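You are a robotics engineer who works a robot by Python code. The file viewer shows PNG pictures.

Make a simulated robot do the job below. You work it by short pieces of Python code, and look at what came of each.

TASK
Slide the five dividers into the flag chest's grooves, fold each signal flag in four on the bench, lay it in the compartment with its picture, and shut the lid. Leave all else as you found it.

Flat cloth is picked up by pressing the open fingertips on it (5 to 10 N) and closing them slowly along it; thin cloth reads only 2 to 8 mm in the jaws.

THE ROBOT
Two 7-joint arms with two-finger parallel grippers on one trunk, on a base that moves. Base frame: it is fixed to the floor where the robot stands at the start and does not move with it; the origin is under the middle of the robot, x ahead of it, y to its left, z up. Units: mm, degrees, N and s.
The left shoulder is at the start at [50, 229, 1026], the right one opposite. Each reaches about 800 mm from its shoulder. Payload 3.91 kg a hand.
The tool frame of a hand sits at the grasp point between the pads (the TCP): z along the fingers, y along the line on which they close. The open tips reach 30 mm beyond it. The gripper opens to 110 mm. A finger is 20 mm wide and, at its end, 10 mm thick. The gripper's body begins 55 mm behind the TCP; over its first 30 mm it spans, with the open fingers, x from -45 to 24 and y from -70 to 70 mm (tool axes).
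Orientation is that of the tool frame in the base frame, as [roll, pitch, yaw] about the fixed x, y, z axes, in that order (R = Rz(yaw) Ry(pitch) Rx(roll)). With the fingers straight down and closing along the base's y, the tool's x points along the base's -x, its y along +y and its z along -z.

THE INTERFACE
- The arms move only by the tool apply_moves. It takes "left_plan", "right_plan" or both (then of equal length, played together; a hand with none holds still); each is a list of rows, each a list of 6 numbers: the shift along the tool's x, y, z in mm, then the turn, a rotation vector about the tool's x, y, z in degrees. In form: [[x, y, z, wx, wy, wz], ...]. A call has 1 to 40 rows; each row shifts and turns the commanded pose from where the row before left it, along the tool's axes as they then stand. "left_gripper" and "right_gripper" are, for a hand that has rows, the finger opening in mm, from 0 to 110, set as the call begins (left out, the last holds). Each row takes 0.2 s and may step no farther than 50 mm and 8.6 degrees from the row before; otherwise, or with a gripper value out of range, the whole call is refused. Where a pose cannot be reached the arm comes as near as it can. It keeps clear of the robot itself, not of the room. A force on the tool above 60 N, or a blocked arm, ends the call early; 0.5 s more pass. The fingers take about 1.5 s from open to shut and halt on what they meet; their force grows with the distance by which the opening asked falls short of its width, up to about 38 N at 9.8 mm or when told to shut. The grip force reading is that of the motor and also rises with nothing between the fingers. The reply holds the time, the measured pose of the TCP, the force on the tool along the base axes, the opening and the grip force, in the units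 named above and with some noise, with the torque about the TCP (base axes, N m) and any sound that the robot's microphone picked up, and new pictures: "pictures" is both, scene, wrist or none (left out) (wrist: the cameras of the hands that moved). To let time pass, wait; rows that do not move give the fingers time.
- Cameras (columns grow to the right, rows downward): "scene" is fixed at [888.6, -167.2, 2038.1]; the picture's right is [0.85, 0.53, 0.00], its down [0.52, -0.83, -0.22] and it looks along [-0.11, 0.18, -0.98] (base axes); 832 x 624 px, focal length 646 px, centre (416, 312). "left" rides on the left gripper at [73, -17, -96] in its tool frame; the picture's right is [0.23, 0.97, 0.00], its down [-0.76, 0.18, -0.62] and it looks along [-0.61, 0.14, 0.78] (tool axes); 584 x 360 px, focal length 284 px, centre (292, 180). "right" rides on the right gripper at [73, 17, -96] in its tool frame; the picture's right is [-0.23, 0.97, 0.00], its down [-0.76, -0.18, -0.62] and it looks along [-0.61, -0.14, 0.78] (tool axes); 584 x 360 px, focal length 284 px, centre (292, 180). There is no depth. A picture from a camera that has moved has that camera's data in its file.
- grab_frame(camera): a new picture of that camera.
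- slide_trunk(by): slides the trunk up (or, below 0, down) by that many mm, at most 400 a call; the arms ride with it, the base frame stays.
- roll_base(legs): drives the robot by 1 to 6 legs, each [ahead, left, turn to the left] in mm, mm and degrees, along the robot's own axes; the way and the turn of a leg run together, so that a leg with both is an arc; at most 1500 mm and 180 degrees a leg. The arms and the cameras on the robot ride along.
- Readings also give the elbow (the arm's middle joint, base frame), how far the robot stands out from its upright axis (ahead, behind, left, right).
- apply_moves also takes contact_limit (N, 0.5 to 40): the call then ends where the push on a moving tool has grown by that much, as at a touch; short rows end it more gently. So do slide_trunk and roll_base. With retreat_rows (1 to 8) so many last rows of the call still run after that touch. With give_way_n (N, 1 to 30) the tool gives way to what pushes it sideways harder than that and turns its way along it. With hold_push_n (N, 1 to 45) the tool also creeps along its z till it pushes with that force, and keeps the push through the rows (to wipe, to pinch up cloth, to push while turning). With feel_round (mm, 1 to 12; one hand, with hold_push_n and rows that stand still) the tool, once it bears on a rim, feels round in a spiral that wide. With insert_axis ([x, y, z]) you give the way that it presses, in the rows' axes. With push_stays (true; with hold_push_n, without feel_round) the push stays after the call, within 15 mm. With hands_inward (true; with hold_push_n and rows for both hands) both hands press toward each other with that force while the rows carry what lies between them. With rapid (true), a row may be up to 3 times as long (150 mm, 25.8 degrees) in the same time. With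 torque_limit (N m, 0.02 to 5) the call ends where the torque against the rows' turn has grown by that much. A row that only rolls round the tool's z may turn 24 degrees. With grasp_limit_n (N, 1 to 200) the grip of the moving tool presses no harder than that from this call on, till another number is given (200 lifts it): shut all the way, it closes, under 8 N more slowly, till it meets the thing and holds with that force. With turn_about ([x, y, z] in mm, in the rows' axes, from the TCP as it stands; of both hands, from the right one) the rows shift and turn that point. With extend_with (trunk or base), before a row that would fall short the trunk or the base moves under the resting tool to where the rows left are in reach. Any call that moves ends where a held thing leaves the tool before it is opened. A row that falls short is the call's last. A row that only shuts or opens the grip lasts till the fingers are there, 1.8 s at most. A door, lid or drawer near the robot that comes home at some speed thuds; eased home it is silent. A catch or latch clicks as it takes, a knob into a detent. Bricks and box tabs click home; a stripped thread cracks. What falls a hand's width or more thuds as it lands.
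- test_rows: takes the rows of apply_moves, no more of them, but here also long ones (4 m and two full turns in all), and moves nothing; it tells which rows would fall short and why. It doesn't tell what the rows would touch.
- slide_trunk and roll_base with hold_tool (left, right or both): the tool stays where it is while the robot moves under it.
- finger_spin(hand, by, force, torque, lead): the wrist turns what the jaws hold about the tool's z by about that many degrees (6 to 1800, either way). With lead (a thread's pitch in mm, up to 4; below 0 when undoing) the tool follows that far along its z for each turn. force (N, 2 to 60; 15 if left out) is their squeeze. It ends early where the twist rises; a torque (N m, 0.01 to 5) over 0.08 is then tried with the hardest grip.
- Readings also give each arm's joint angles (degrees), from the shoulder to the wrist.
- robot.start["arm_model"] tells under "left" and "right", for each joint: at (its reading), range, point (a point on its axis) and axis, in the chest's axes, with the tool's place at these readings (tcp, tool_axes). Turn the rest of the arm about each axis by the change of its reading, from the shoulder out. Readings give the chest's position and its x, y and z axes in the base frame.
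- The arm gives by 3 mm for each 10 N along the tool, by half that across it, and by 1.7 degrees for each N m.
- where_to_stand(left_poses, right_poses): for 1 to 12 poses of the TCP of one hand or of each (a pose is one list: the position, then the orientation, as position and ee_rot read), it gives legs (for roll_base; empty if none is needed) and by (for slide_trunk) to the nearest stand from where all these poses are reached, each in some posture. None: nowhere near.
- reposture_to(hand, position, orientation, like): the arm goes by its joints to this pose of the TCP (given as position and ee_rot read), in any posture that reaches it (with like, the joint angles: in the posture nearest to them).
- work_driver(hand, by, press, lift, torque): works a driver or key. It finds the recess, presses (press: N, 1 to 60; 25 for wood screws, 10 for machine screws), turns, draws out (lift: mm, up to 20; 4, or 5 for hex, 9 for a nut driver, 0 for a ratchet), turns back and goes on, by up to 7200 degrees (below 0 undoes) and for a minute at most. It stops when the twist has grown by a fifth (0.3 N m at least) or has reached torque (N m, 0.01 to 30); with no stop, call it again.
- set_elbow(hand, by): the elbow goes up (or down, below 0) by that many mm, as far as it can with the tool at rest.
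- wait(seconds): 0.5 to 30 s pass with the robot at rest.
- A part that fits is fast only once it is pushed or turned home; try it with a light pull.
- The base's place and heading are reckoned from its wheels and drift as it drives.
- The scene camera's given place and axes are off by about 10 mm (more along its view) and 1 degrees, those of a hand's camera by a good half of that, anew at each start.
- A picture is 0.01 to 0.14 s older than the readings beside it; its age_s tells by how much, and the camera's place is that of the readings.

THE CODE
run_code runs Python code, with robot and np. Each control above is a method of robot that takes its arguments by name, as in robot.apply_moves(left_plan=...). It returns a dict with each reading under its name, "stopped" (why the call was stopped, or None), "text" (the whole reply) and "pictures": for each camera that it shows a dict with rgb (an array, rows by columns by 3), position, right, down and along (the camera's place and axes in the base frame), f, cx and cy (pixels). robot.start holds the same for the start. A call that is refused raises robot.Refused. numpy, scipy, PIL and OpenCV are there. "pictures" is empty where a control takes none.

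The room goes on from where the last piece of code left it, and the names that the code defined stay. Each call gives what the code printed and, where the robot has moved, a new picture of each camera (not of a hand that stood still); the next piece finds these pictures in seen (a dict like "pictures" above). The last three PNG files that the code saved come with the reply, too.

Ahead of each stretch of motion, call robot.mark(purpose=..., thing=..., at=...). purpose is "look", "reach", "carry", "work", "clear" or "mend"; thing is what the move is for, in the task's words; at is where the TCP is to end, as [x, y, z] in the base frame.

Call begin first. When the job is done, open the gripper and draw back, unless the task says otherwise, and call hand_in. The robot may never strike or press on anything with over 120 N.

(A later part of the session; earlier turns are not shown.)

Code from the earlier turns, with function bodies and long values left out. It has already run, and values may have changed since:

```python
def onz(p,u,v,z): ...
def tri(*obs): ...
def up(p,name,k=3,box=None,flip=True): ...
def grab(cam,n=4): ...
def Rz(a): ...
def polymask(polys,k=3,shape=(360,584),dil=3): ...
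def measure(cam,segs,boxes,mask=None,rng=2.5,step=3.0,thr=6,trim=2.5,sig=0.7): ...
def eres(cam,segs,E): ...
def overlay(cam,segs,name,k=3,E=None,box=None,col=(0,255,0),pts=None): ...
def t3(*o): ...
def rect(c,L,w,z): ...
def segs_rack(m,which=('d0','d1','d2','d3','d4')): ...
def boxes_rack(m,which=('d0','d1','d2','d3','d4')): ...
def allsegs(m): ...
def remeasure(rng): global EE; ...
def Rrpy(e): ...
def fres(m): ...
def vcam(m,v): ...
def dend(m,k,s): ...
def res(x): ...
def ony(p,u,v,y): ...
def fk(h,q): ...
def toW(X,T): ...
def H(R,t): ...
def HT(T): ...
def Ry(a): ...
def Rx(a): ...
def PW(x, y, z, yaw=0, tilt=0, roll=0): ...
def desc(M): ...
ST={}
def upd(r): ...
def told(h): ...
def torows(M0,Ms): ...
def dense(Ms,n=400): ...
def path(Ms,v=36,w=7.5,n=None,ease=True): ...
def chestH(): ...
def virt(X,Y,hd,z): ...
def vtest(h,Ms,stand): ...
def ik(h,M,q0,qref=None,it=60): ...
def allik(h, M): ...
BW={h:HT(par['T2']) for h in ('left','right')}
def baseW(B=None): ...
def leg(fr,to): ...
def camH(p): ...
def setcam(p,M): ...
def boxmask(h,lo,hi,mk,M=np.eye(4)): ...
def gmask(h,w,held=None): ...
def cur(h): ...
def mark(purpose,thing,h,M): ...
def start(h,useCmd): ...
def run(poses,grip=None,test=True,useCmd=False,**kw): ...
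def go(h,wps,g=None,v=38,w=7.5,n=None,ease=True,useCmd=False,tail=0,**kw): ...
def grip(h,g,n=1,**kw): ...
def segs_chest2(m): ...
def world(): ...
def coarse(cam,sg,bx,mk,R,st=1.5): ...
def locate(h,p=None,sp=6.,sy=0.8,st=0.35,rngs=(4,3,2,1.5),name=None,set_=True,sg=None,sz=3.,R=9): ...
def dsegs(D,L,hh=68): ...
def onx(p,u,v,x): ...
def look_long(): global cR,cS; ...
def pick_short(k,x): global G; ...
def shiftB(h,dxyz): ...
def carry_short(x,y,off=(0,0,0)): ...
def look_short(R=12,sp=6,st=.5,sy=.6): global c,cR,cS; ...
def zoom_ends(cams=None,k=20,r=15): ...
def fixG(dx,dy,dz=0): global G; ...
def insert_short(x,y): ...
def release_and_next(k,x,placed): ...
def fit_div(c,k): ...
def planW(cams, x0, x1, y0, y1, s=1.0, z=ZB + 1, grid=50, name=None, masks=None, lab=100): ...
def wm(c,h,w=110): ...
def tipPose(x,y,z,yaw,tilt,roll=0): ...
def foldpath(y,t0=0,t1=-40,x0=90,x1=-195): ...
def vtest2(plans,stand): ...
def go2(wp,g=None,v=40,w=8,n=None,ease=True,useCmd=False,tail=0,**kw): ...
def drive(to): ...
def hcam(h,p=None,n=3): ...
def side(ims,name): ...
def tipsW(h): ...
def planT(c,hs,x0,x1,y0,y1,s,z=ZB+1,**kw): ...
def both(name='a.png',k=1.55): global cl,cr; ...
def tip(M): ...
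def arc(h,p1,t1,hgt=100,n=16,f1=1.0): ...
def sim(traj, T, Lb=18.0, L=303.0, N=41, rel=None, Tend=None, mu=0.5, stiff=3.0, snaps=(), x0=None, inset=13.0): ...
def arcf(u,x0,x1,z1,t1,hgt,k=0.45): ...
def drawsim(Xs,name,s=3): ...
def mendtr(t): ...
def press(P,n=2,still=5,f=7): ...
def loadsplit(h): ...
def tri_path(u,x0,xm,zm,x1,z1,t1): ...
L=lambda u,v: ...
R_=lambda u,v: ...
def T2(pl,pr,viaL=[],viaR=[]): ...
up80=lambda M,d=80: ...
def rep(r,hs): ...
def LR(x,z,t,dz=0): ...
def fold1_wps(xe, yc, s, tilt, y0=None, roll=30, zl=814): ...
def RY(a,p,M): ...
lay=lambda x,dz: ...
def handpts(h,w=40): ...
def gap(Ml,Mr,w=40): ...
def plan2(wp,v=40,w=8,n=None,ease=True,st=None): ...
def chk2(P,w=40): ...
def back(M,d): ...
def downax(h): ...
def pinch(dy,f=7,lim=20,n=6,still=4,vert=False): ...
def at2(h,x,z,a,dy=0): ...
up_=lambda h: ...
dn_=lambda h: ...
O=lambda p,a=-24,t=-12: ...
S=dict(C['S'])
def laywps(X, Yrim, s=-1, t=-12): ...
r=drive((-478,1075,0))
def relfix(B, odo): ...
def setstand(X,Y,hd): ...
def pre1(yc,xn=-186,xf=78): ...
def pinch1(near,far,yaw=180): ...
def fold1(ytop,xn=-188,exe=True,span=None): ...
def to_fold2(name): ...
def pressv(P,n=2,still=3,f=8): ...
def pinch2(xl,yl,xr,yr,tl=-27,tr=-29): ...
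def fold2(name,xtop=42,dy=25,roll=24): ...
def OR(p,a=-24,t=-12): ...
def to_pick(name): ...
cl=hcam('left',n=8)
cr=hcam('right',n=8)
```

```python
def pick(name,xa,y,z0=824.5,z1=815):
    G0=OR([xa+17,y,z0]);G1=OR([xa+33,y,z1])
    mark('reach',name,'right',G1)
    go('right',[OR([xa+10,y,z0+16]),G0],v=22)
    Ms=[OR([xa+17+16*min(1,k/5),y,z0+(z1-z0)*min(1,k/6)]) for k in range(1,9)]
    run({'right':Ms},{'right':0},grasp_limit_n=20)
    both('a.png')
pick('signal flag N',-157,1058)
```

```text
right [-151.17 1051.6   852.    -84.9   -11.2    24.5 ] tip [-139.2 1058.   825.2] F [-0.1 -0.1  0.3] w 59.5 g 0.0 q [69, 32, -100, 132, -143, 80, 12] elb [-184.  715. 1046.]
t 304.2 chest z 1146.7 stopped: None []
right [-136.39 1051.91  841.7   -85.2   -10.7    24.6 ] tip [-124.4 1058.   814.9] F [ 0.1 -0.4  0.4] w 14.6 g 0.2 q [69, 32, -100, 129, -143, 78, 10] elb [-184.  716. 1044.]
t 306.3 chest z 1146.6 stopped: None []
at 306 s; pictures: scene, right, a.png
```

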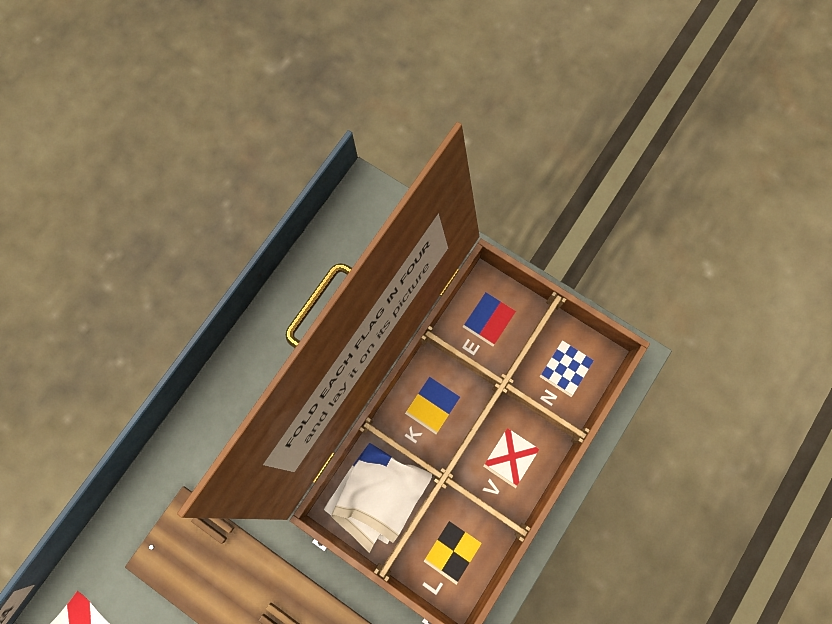

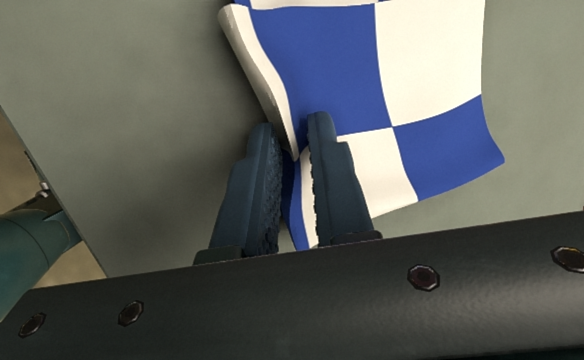

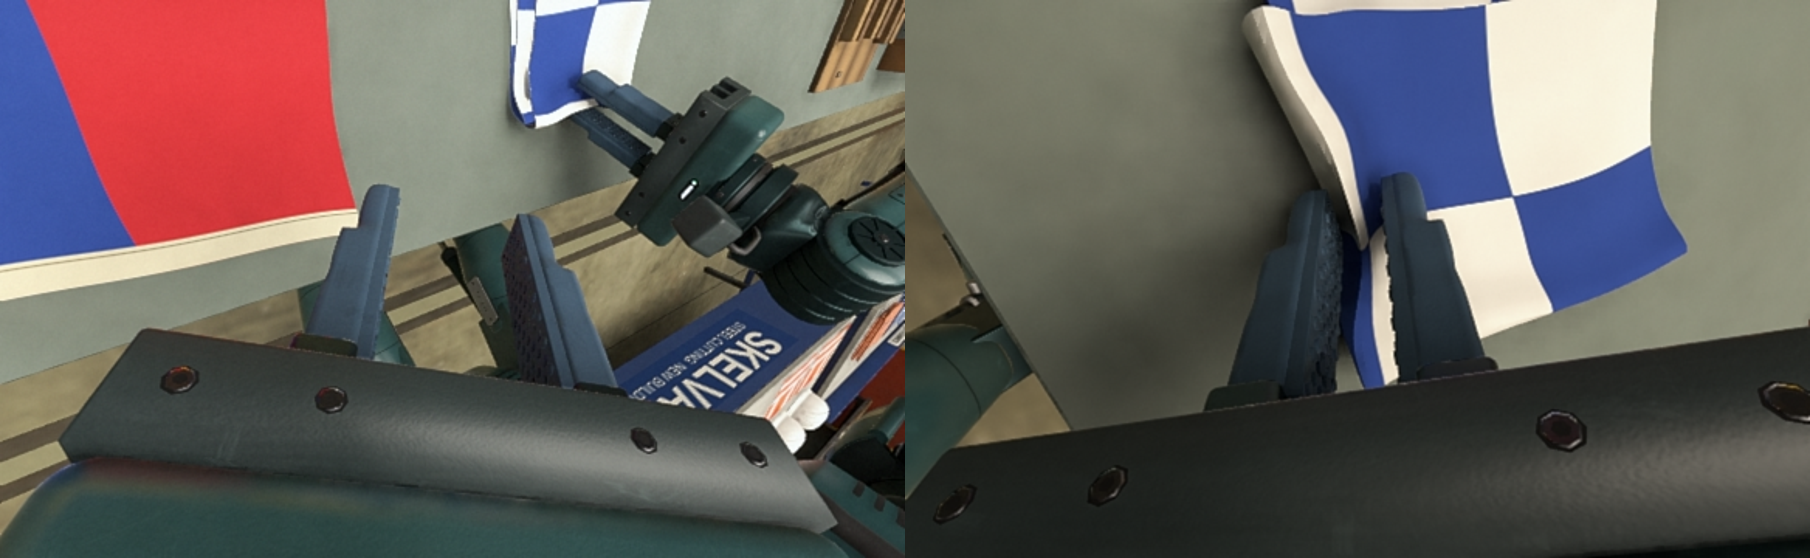

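```python
run({'right':[OR([-124,1058,812])]*3},{'right':0},grasp_limit_n=20)
both('a.png')
```

```text
right [-136.27 1051.72  840.9   -84.7   -11.3    24.7 ] tip [-124.3 1058.2  814.2] F [-0.5 -0.2  6.3] w 4.8 g 21.4 q [70, 32, -101, 129, -143, 76, 10] elb [-184.  714. 1047.]
t 307.3 chest z 1146.4 stopped: None []
at 307 s; pictures: scene, right, a.png
```

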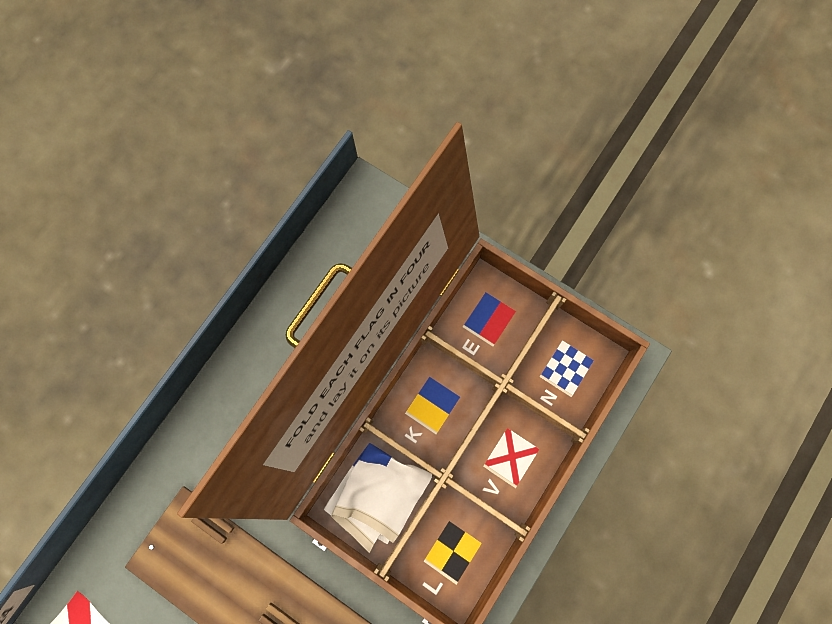

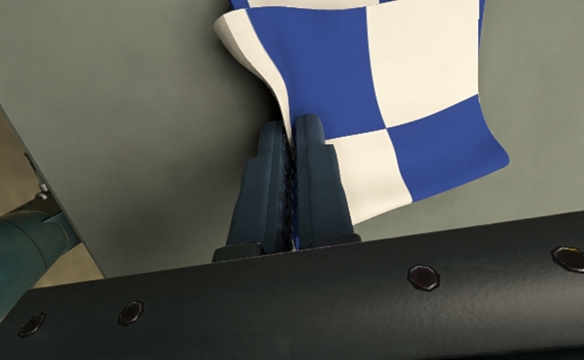

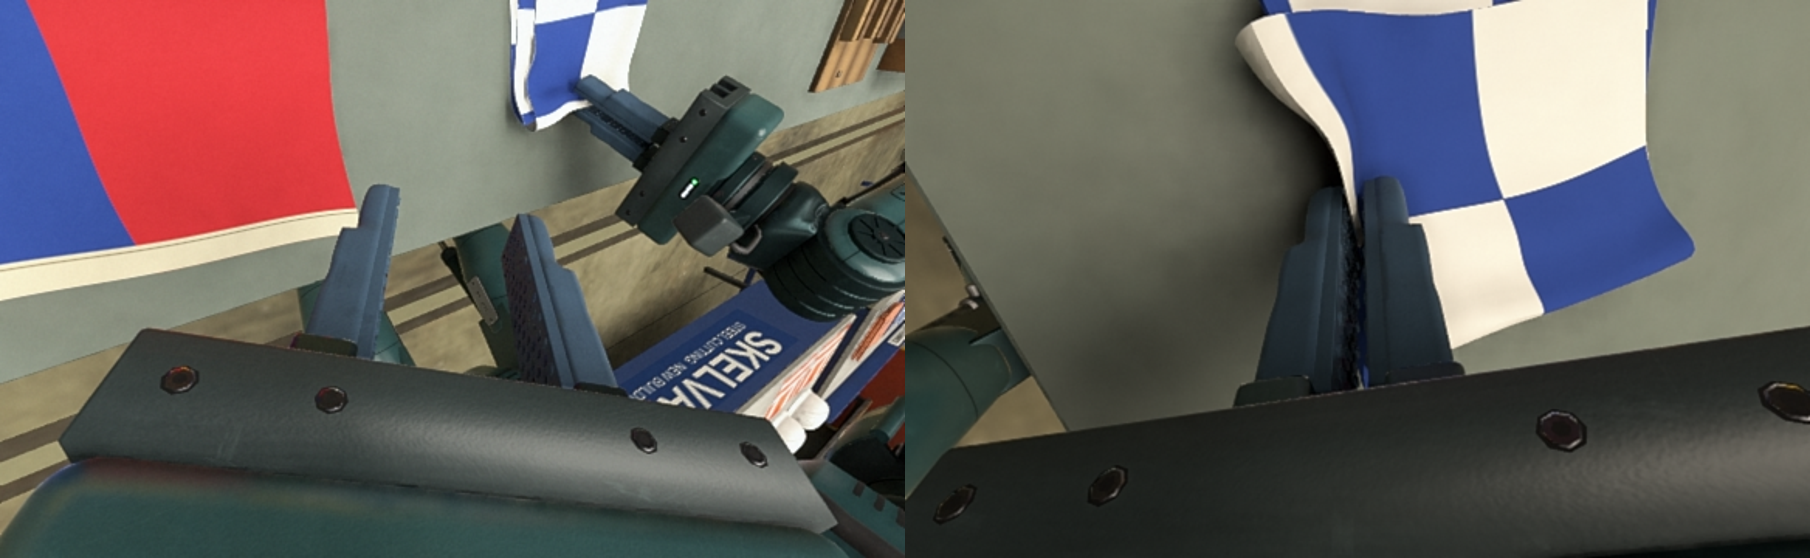

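```python
def carry(name,X,Yrim,stand):
    b=baseW();t=tip(cur('right'))
    rel=np.array([X-stand[0],Yrim-16-stand[1]]);p=b[:2]+Rz(b[2])[:2,:2]@rel
    Cp=tipPose(p[0],p[1],1035,180+b[2],-12)
    f=lambda k:t[:2]+k*(p-t[:2])
    mark('carry',name,'right',Cp)
    go('right',[OR([t[0]+6,t[1]-5,875],-17),tipPose(*f(.3),975,238,-12,3),Cp],v=36,w=8.3)
    both('b.png')
def tochest(name,X,Yrim,stand):
    mark('carry',name,'right',[X-6,Yrim-16,1064])
    drive(stand)
    print(desc(cur('right')),ST['right_gripper_width'])
carry('signal flag N',-88,-297,(-462,25,0))
```

```text
right [-117.22  753.82 1063.6   179.2   -11.9     0.3 ] tip [-111.   753.6 1034.2] F [-0.1 -0.3  0. ] w 3.4 g 18.4 q [90, 80, -68, 125, -86, 100, 45] elb [-366.  562. 1153.]
t 310.9 chest z 1145.8 stopped: None []
at 311 s; pictures: scene, right, b.png
```

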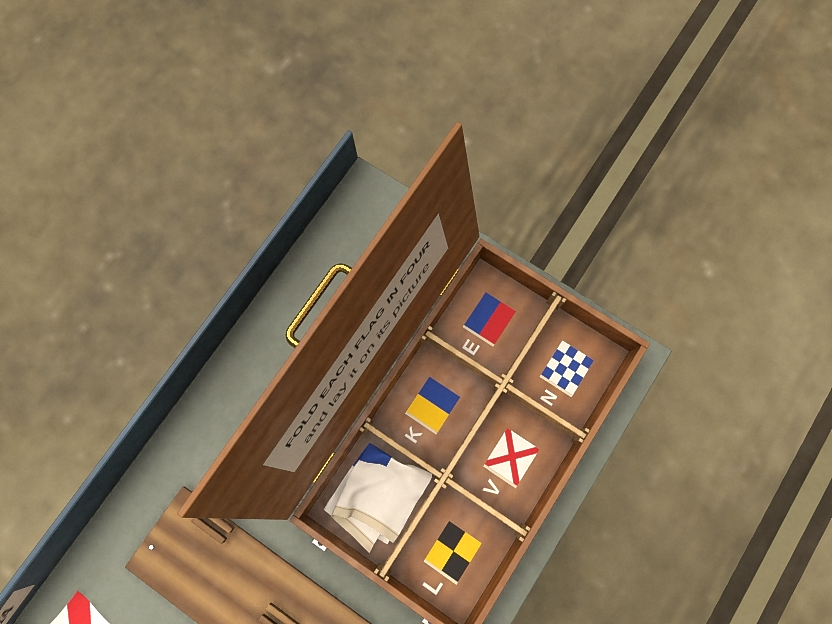

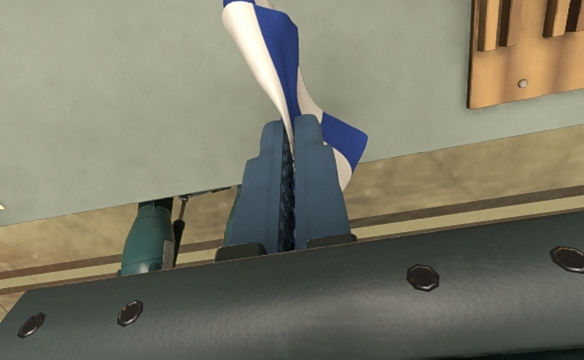

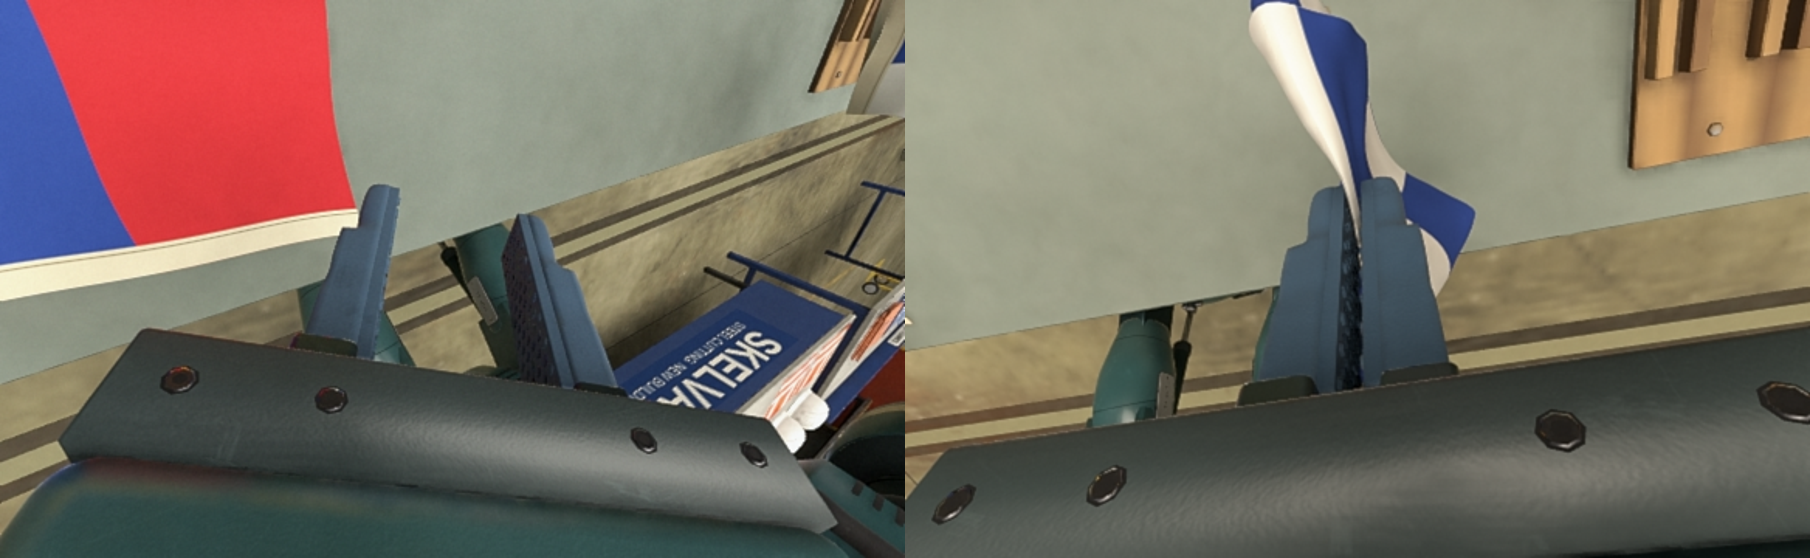

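```python
tochest('signal flag N',-88,-297,(-465,45,0))
cr=locate('right',R=26,name='a.png');cl=locate('left',R=26,name='b.png',set_=False)
S['rgb']=grab('scene',3)['rgb'];up(S,'c.png',5,(500,220,720,440),flip=False)
```

```text
leg [   21.6 -1048.9     0.5] -> [-471.37   21.1    -0.9 ] stopped None []
[-107.4  -319.89 1063.5   179.1   -11.9     0.3 ] 3.4
locate right: n=245 med=0.24 in=0.79 delta [28.2  12.57 -1.3   0.19 -0.01  2.13] sd [0.76 0.49 0.69 0.12 0.15 0.06] pose [ -79.2  -307.32 1062.2  -178.81  -11.92    0.1 ]
locate left: n=390 med=0.27 in=0.74 delta [ 9.32 22.26 -1.41 -0.02  0.13  2.26] sd [0.57 0.1  0.26 0.03 0.19 0.03] pose [-102.94  239.99  979.29  171.97  -11.67   31.94]
at 320 s; pictures: scene, right, left, a.png, b.png, c.png
```

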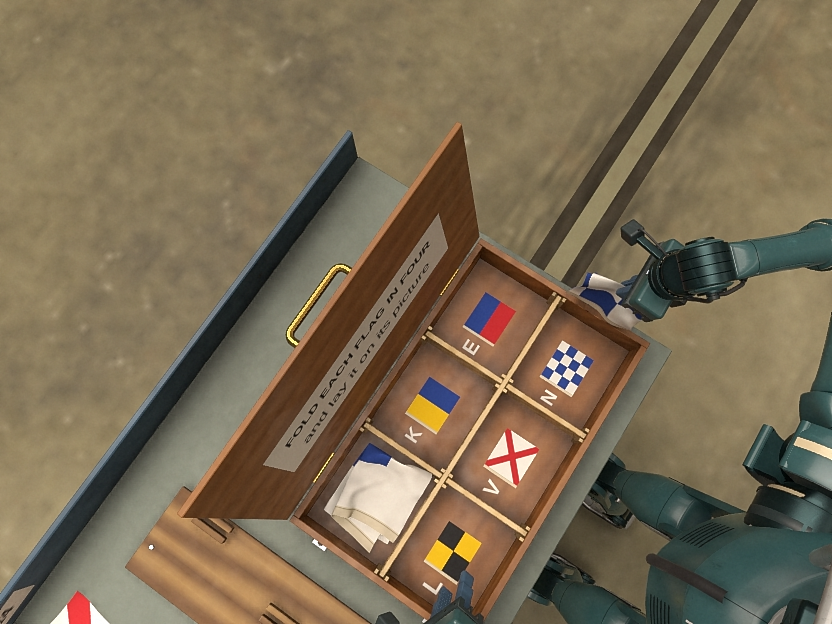

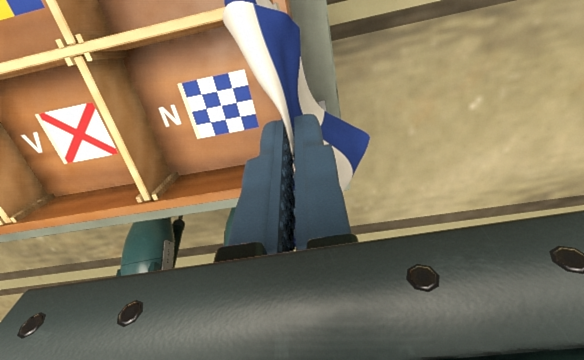

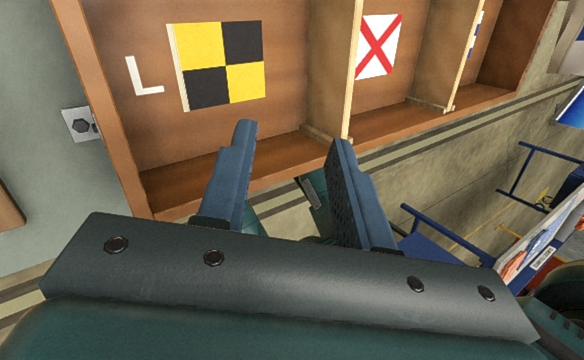

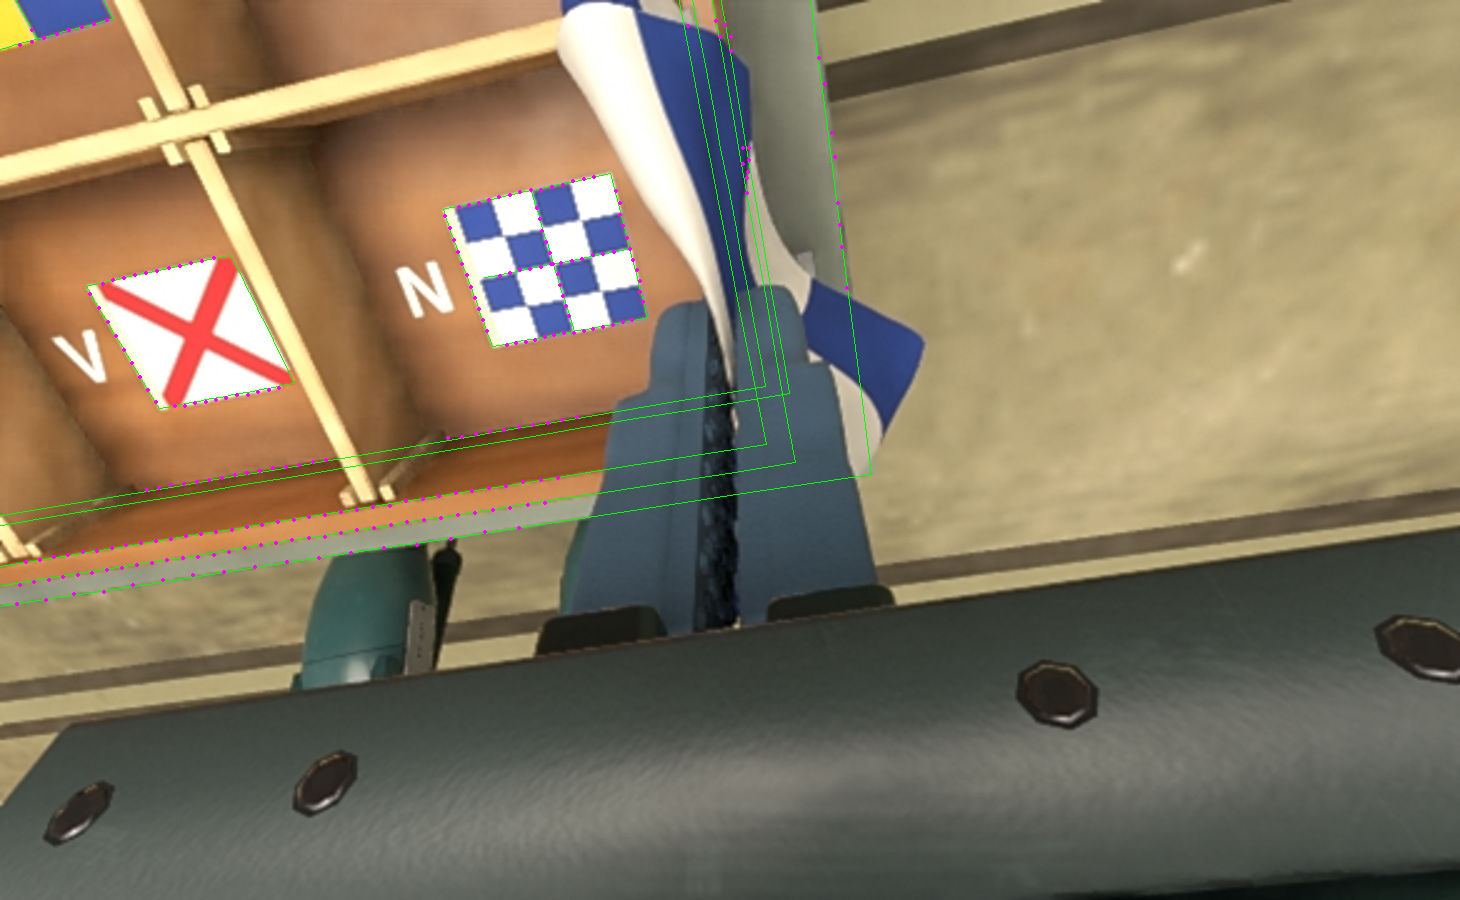

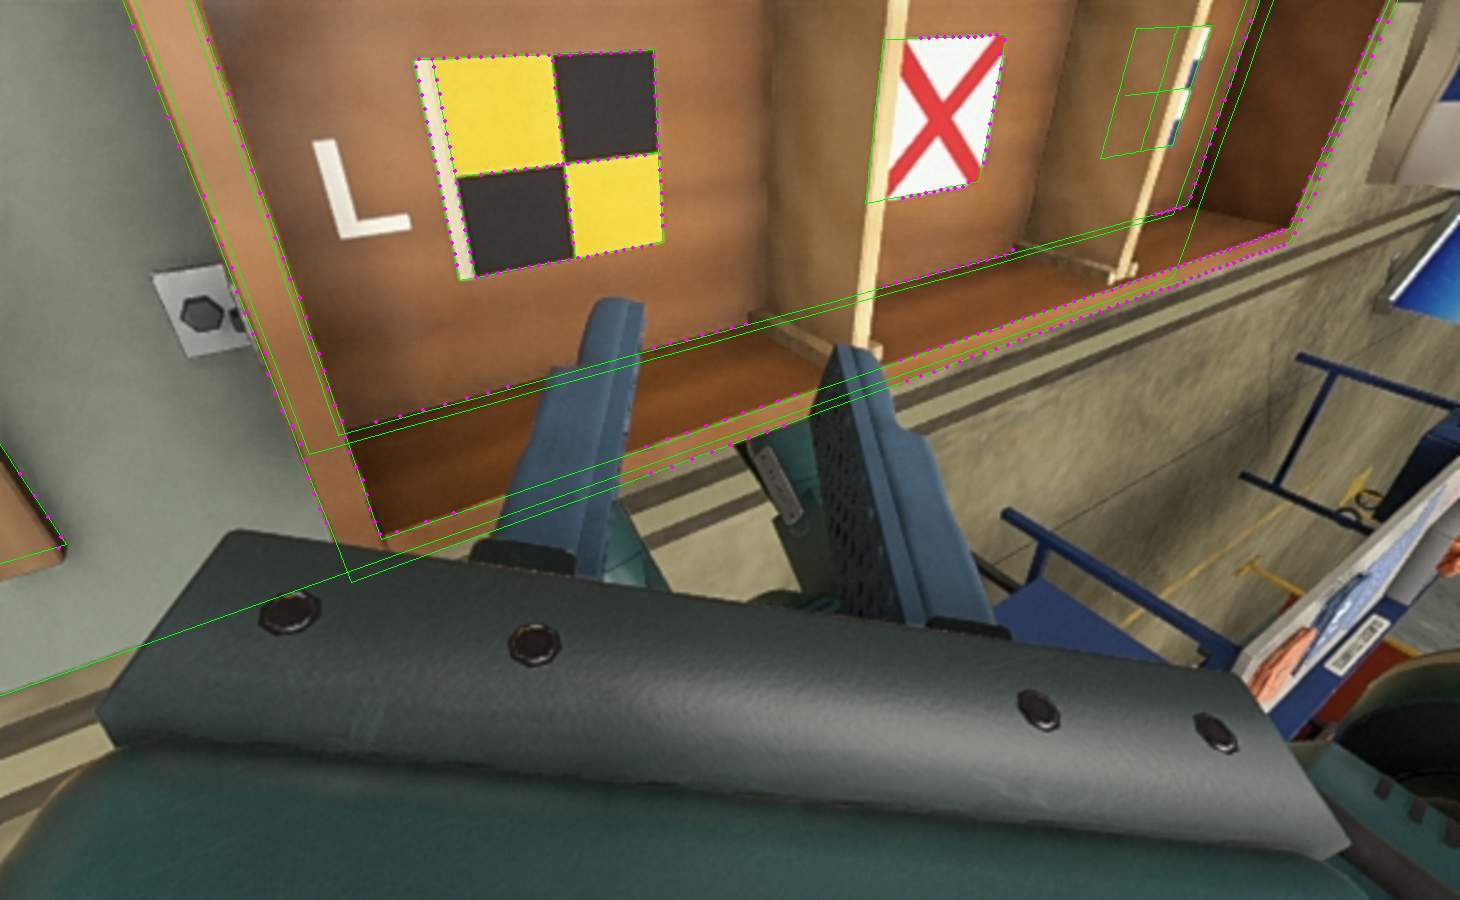

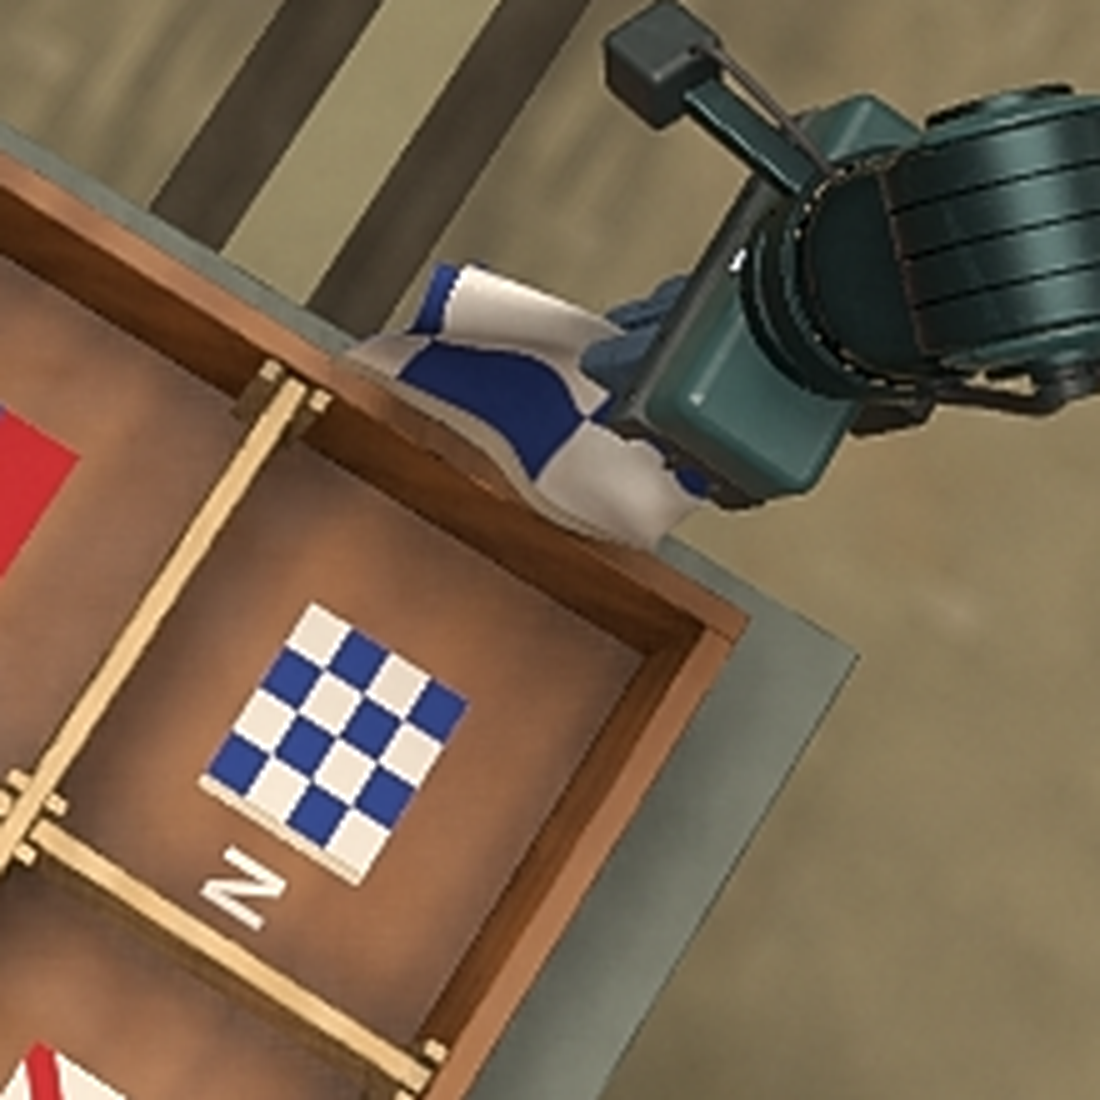

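```python
Q=lambda u,v:(u/5+500,v/5+220)
for uv,z in (((442,263),1040),((335,358),905),((655,548),905),((705,505),1040)): print(onz(S,*Q(*uv),z))
print(tip(cur('right')),baseW())
def laywps(X,Yrim,s=1,t=-12):
    return [tipPose(X,Yrim+s*d,z,180,t,s*r) for d,z,r in ((-12,1000,0),(34,960,3),(86,908,8),(124,862,11),(149,830,12))]
print(robot.test_rows(right_plan=torows(cur('right'),laywps(-92,-297)))['text'])
```

```text
[ -10.48 -298.59 1040.  ]
[  -4.68 -298.74  905.  ]
[-135.92 -301.66  905.  ]
[-119.87 -275.84 1040.  ]
[ -73.   -307.25 1032.85] [-455.36   23.51    1.23]
every row is in reach
at 320 s; pictures: scene
```

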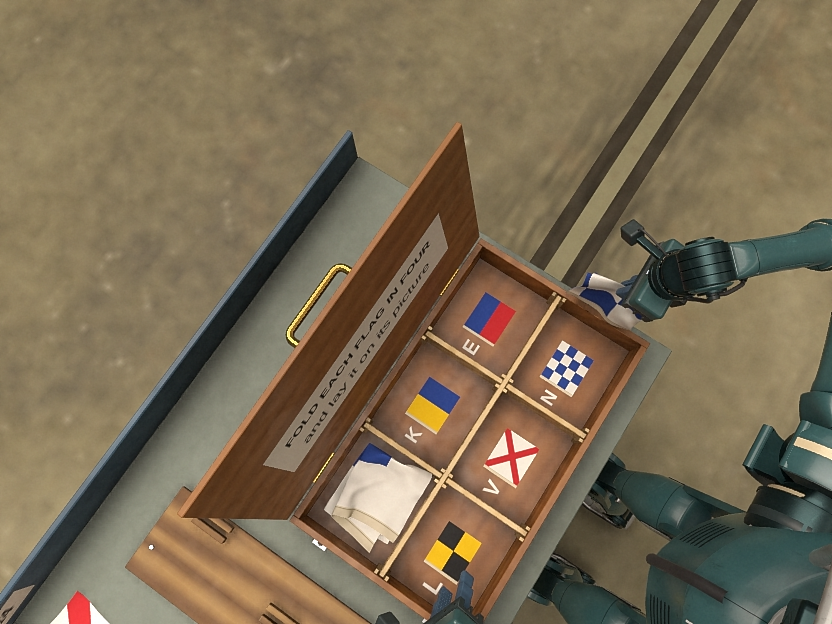

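```python
def laywps(X,Yrim,s=1,t=-12,d0=-22):
    return [tipPose(X,Yrim+s*d,z,180,t,s*r) for d,z,r in ((d0,1000,0),(32,962,3),(86,908,8),(124,862,11),(149,830,12))]
W_=laywps(-90,-297)
mark('carry','signal flag N','right',W_[-1])
go('right',W_,v=24)
cr=hcam('right');up(cr,'a.png',2.4,flip=False)
```

```text
right [ -96.27 -141.46  860.15 -179.81  -12.11   12.3 ] tip [ -90.1 -147.8  831.5] F [ 0.5 -1.5  4.4] w 3.4 g 18.8 q [70, 43, -91, 128, -123, 99, 87] elb [-173. -399. 1060.]
t 323.6 chest z 1145.3 stopped: None []
at 324 s; pictures: scene, right, a.png
```

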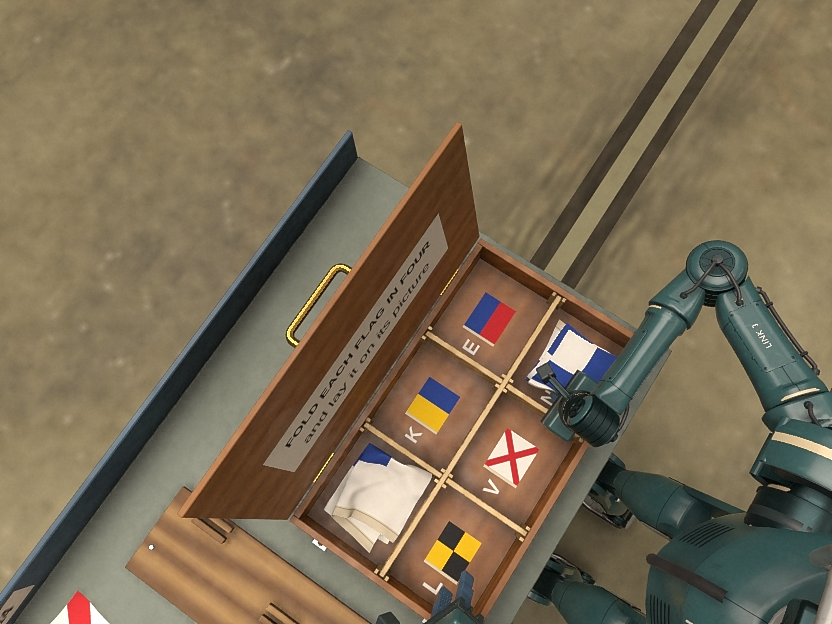

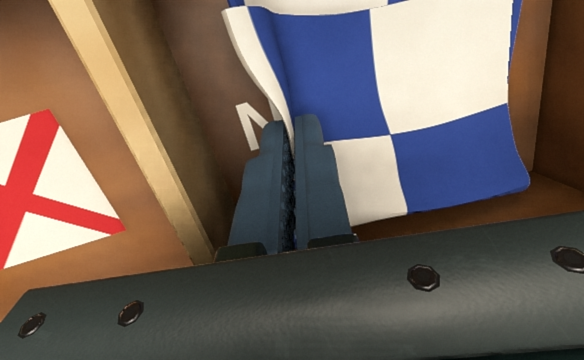

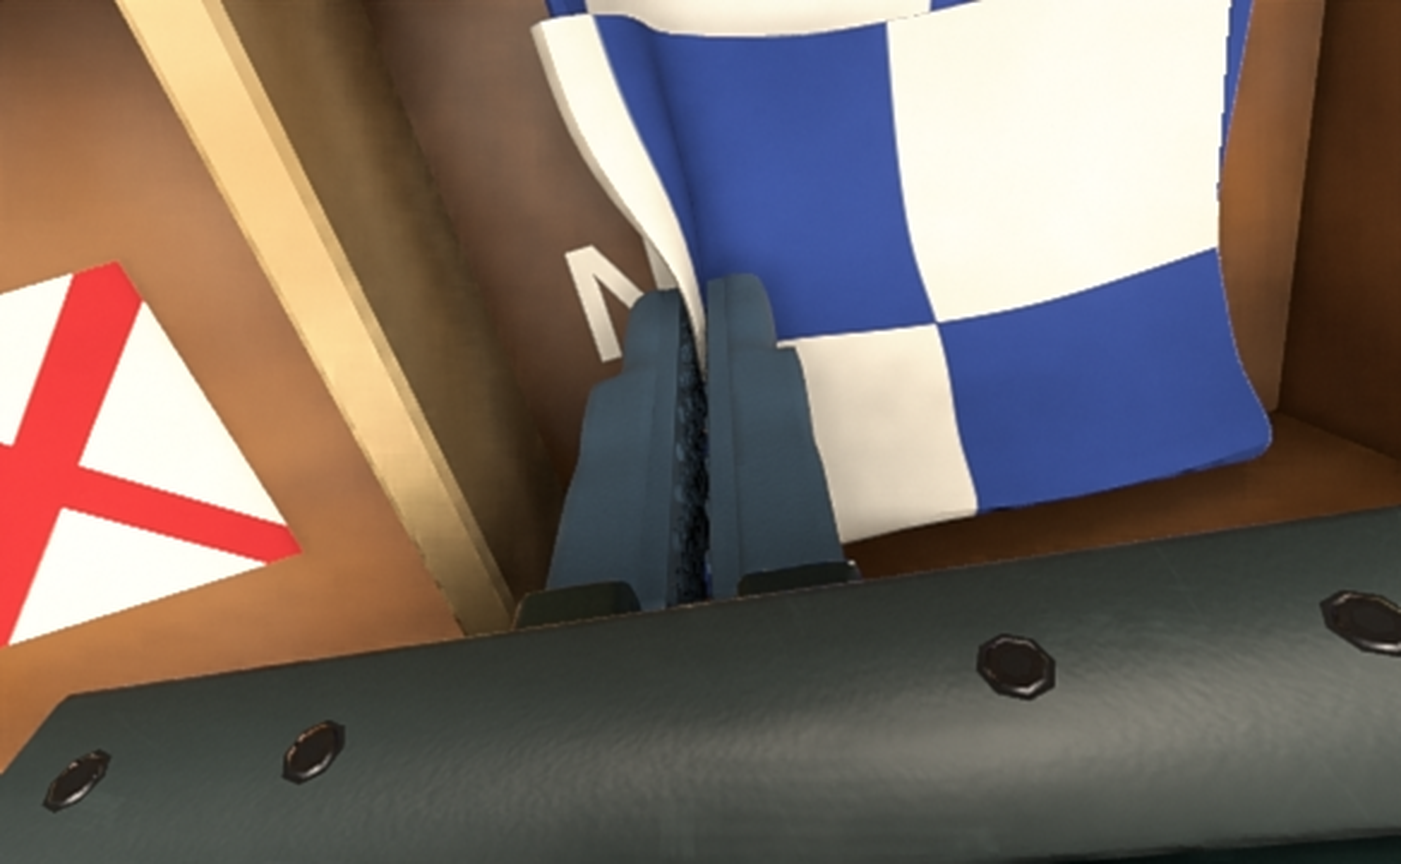

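```python
M=cur('right');Rw=BW['right'][:3,:3];F=Rw@np.array(ST['right_wrist_force']);Tq=Rw@np.array(ST['right_wrist_torque'])
print(F,Tq,'lever mm',1000*np.cross(F,Tq)/F.dot(F))
def release(name,X,s=1):
    t=tip(cur('right'));Up=tipPose(-75,t[1]-s*40,975,180,-12,0)
    mark('clear',name,'right',Up)
    run({'right':[tipPose(t[0],t[1],t[2]+d,180,-12,s*11) for d in (1,5,14)]+path([tipPose(t[0],t[1],t[2]+14,180,-12,s*11),tipPose(t[0]-2,t[1]-s*5,895,180,-12,s*6),Up],v=38)},{'right':26})
release('signal flag N',-90)
cr=hcam('right');up(cr,'a.png',2.4,flip=False)
```

```text
[ 0.55 -1.55  4.39] [-0.04 -0.03  0.03] lever mm [ 3.13 -8.   -3.21]
right [ -80.97 -188.81 1003.3   179.79  -11.71   -0.2 ] tip [ -74.9 -188.7  973.9] F [ 0.1 -0.4  0.4] w 26.5 g 0.1 q [83, 60, -72, 132, -96, 98, 71] elb [-227. -464. 1128.]
t 325.8 chest z 1146.2 stopped: None []
at 326 s; pictures: scene, right, a.png
```

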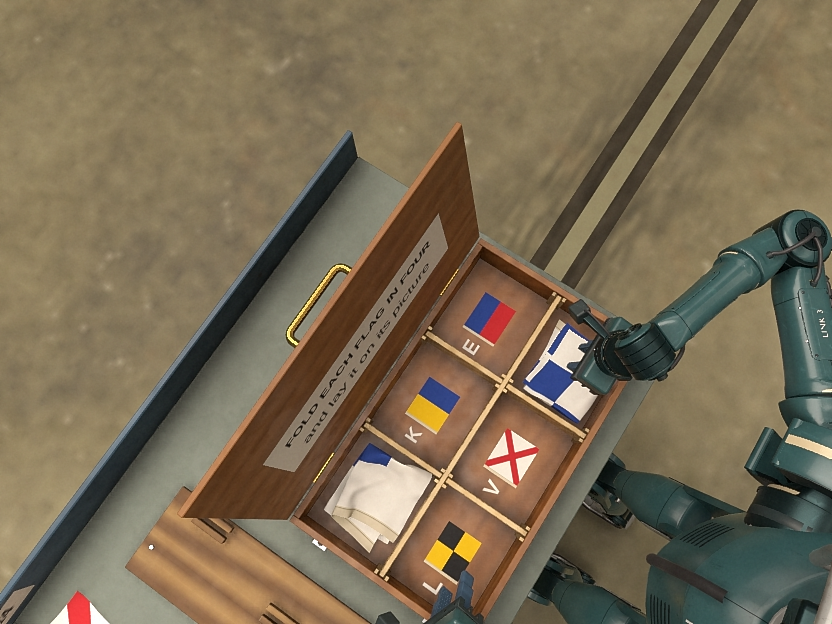

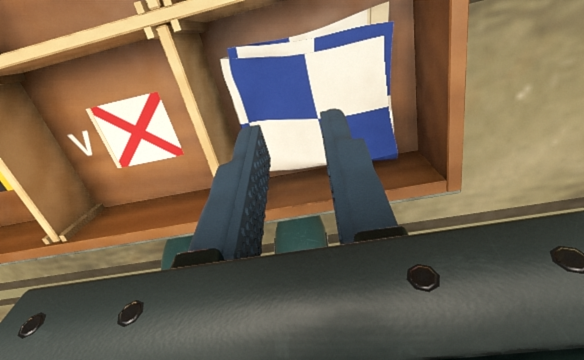

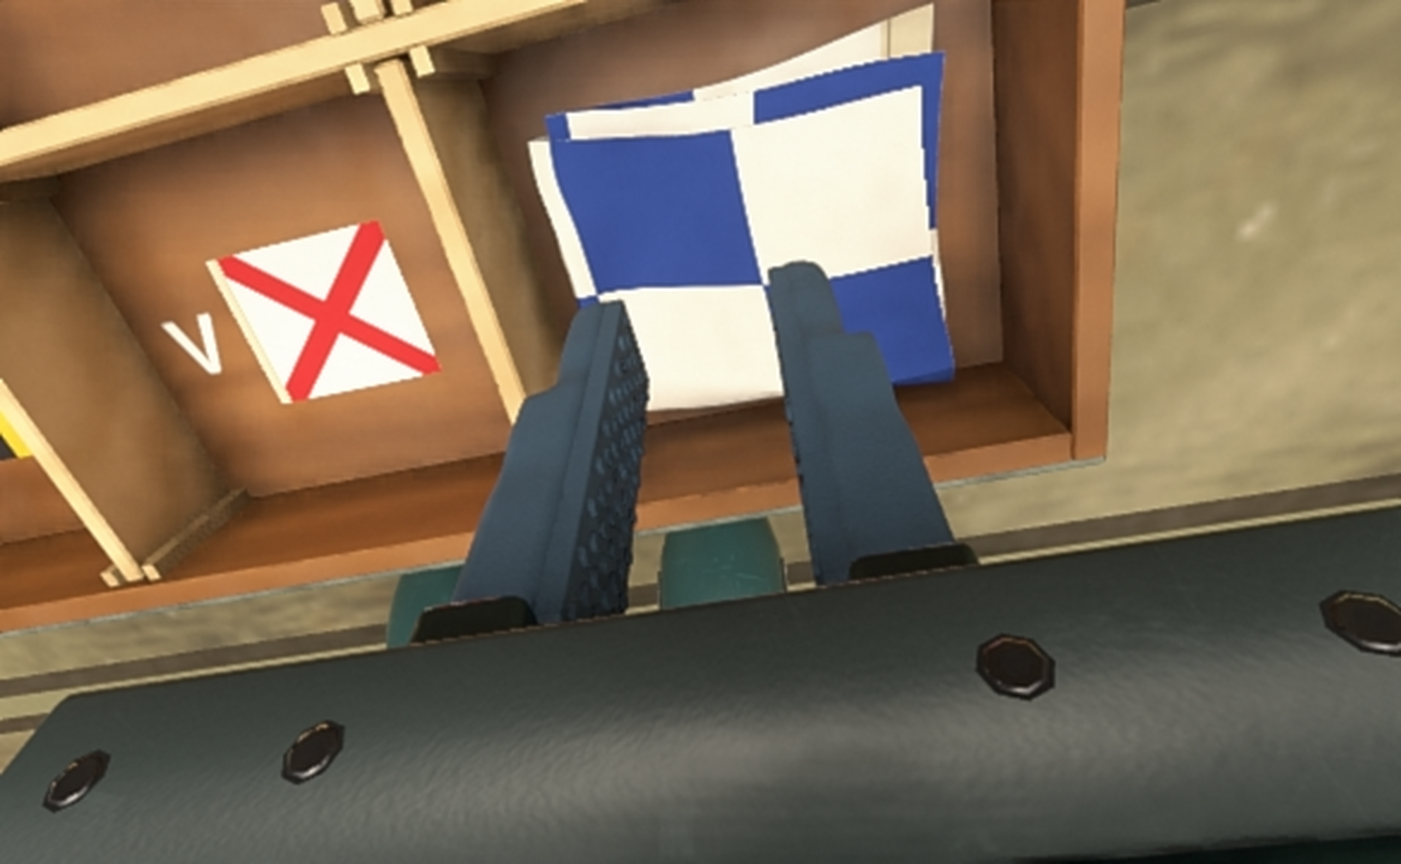

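```python
print([l for l in r['text'].split('\n') if l.startswith('stands')])
b=baseW();setstand(*b)
mark('reach','signal flag E','right',[-105,1170,1003])
r=drive((-490,1365,0))
print(desc(cur('left')),desc(cur('right')))
both('a.png')
side([planW([c],-280,260,1160,1620,1.6,z=798,grid=20,lab=100) for c in (cl,cr)],'b.png')
```

```text
['stands out: [510.0, 300.0, 510.0, 600.0]']
leg [ -20.3 1341.8   -1.2] -> [-459.36 1383.69   -2.27] stopped None []
[ -97.26 1573.18  980.9   168.23  -11.8    31.9 ] [ -99.79 1153.51 1003.7   176.33  -11.8     0.1 ]
at 338 s; pictures: scene, right, left, a.png, b.png
```

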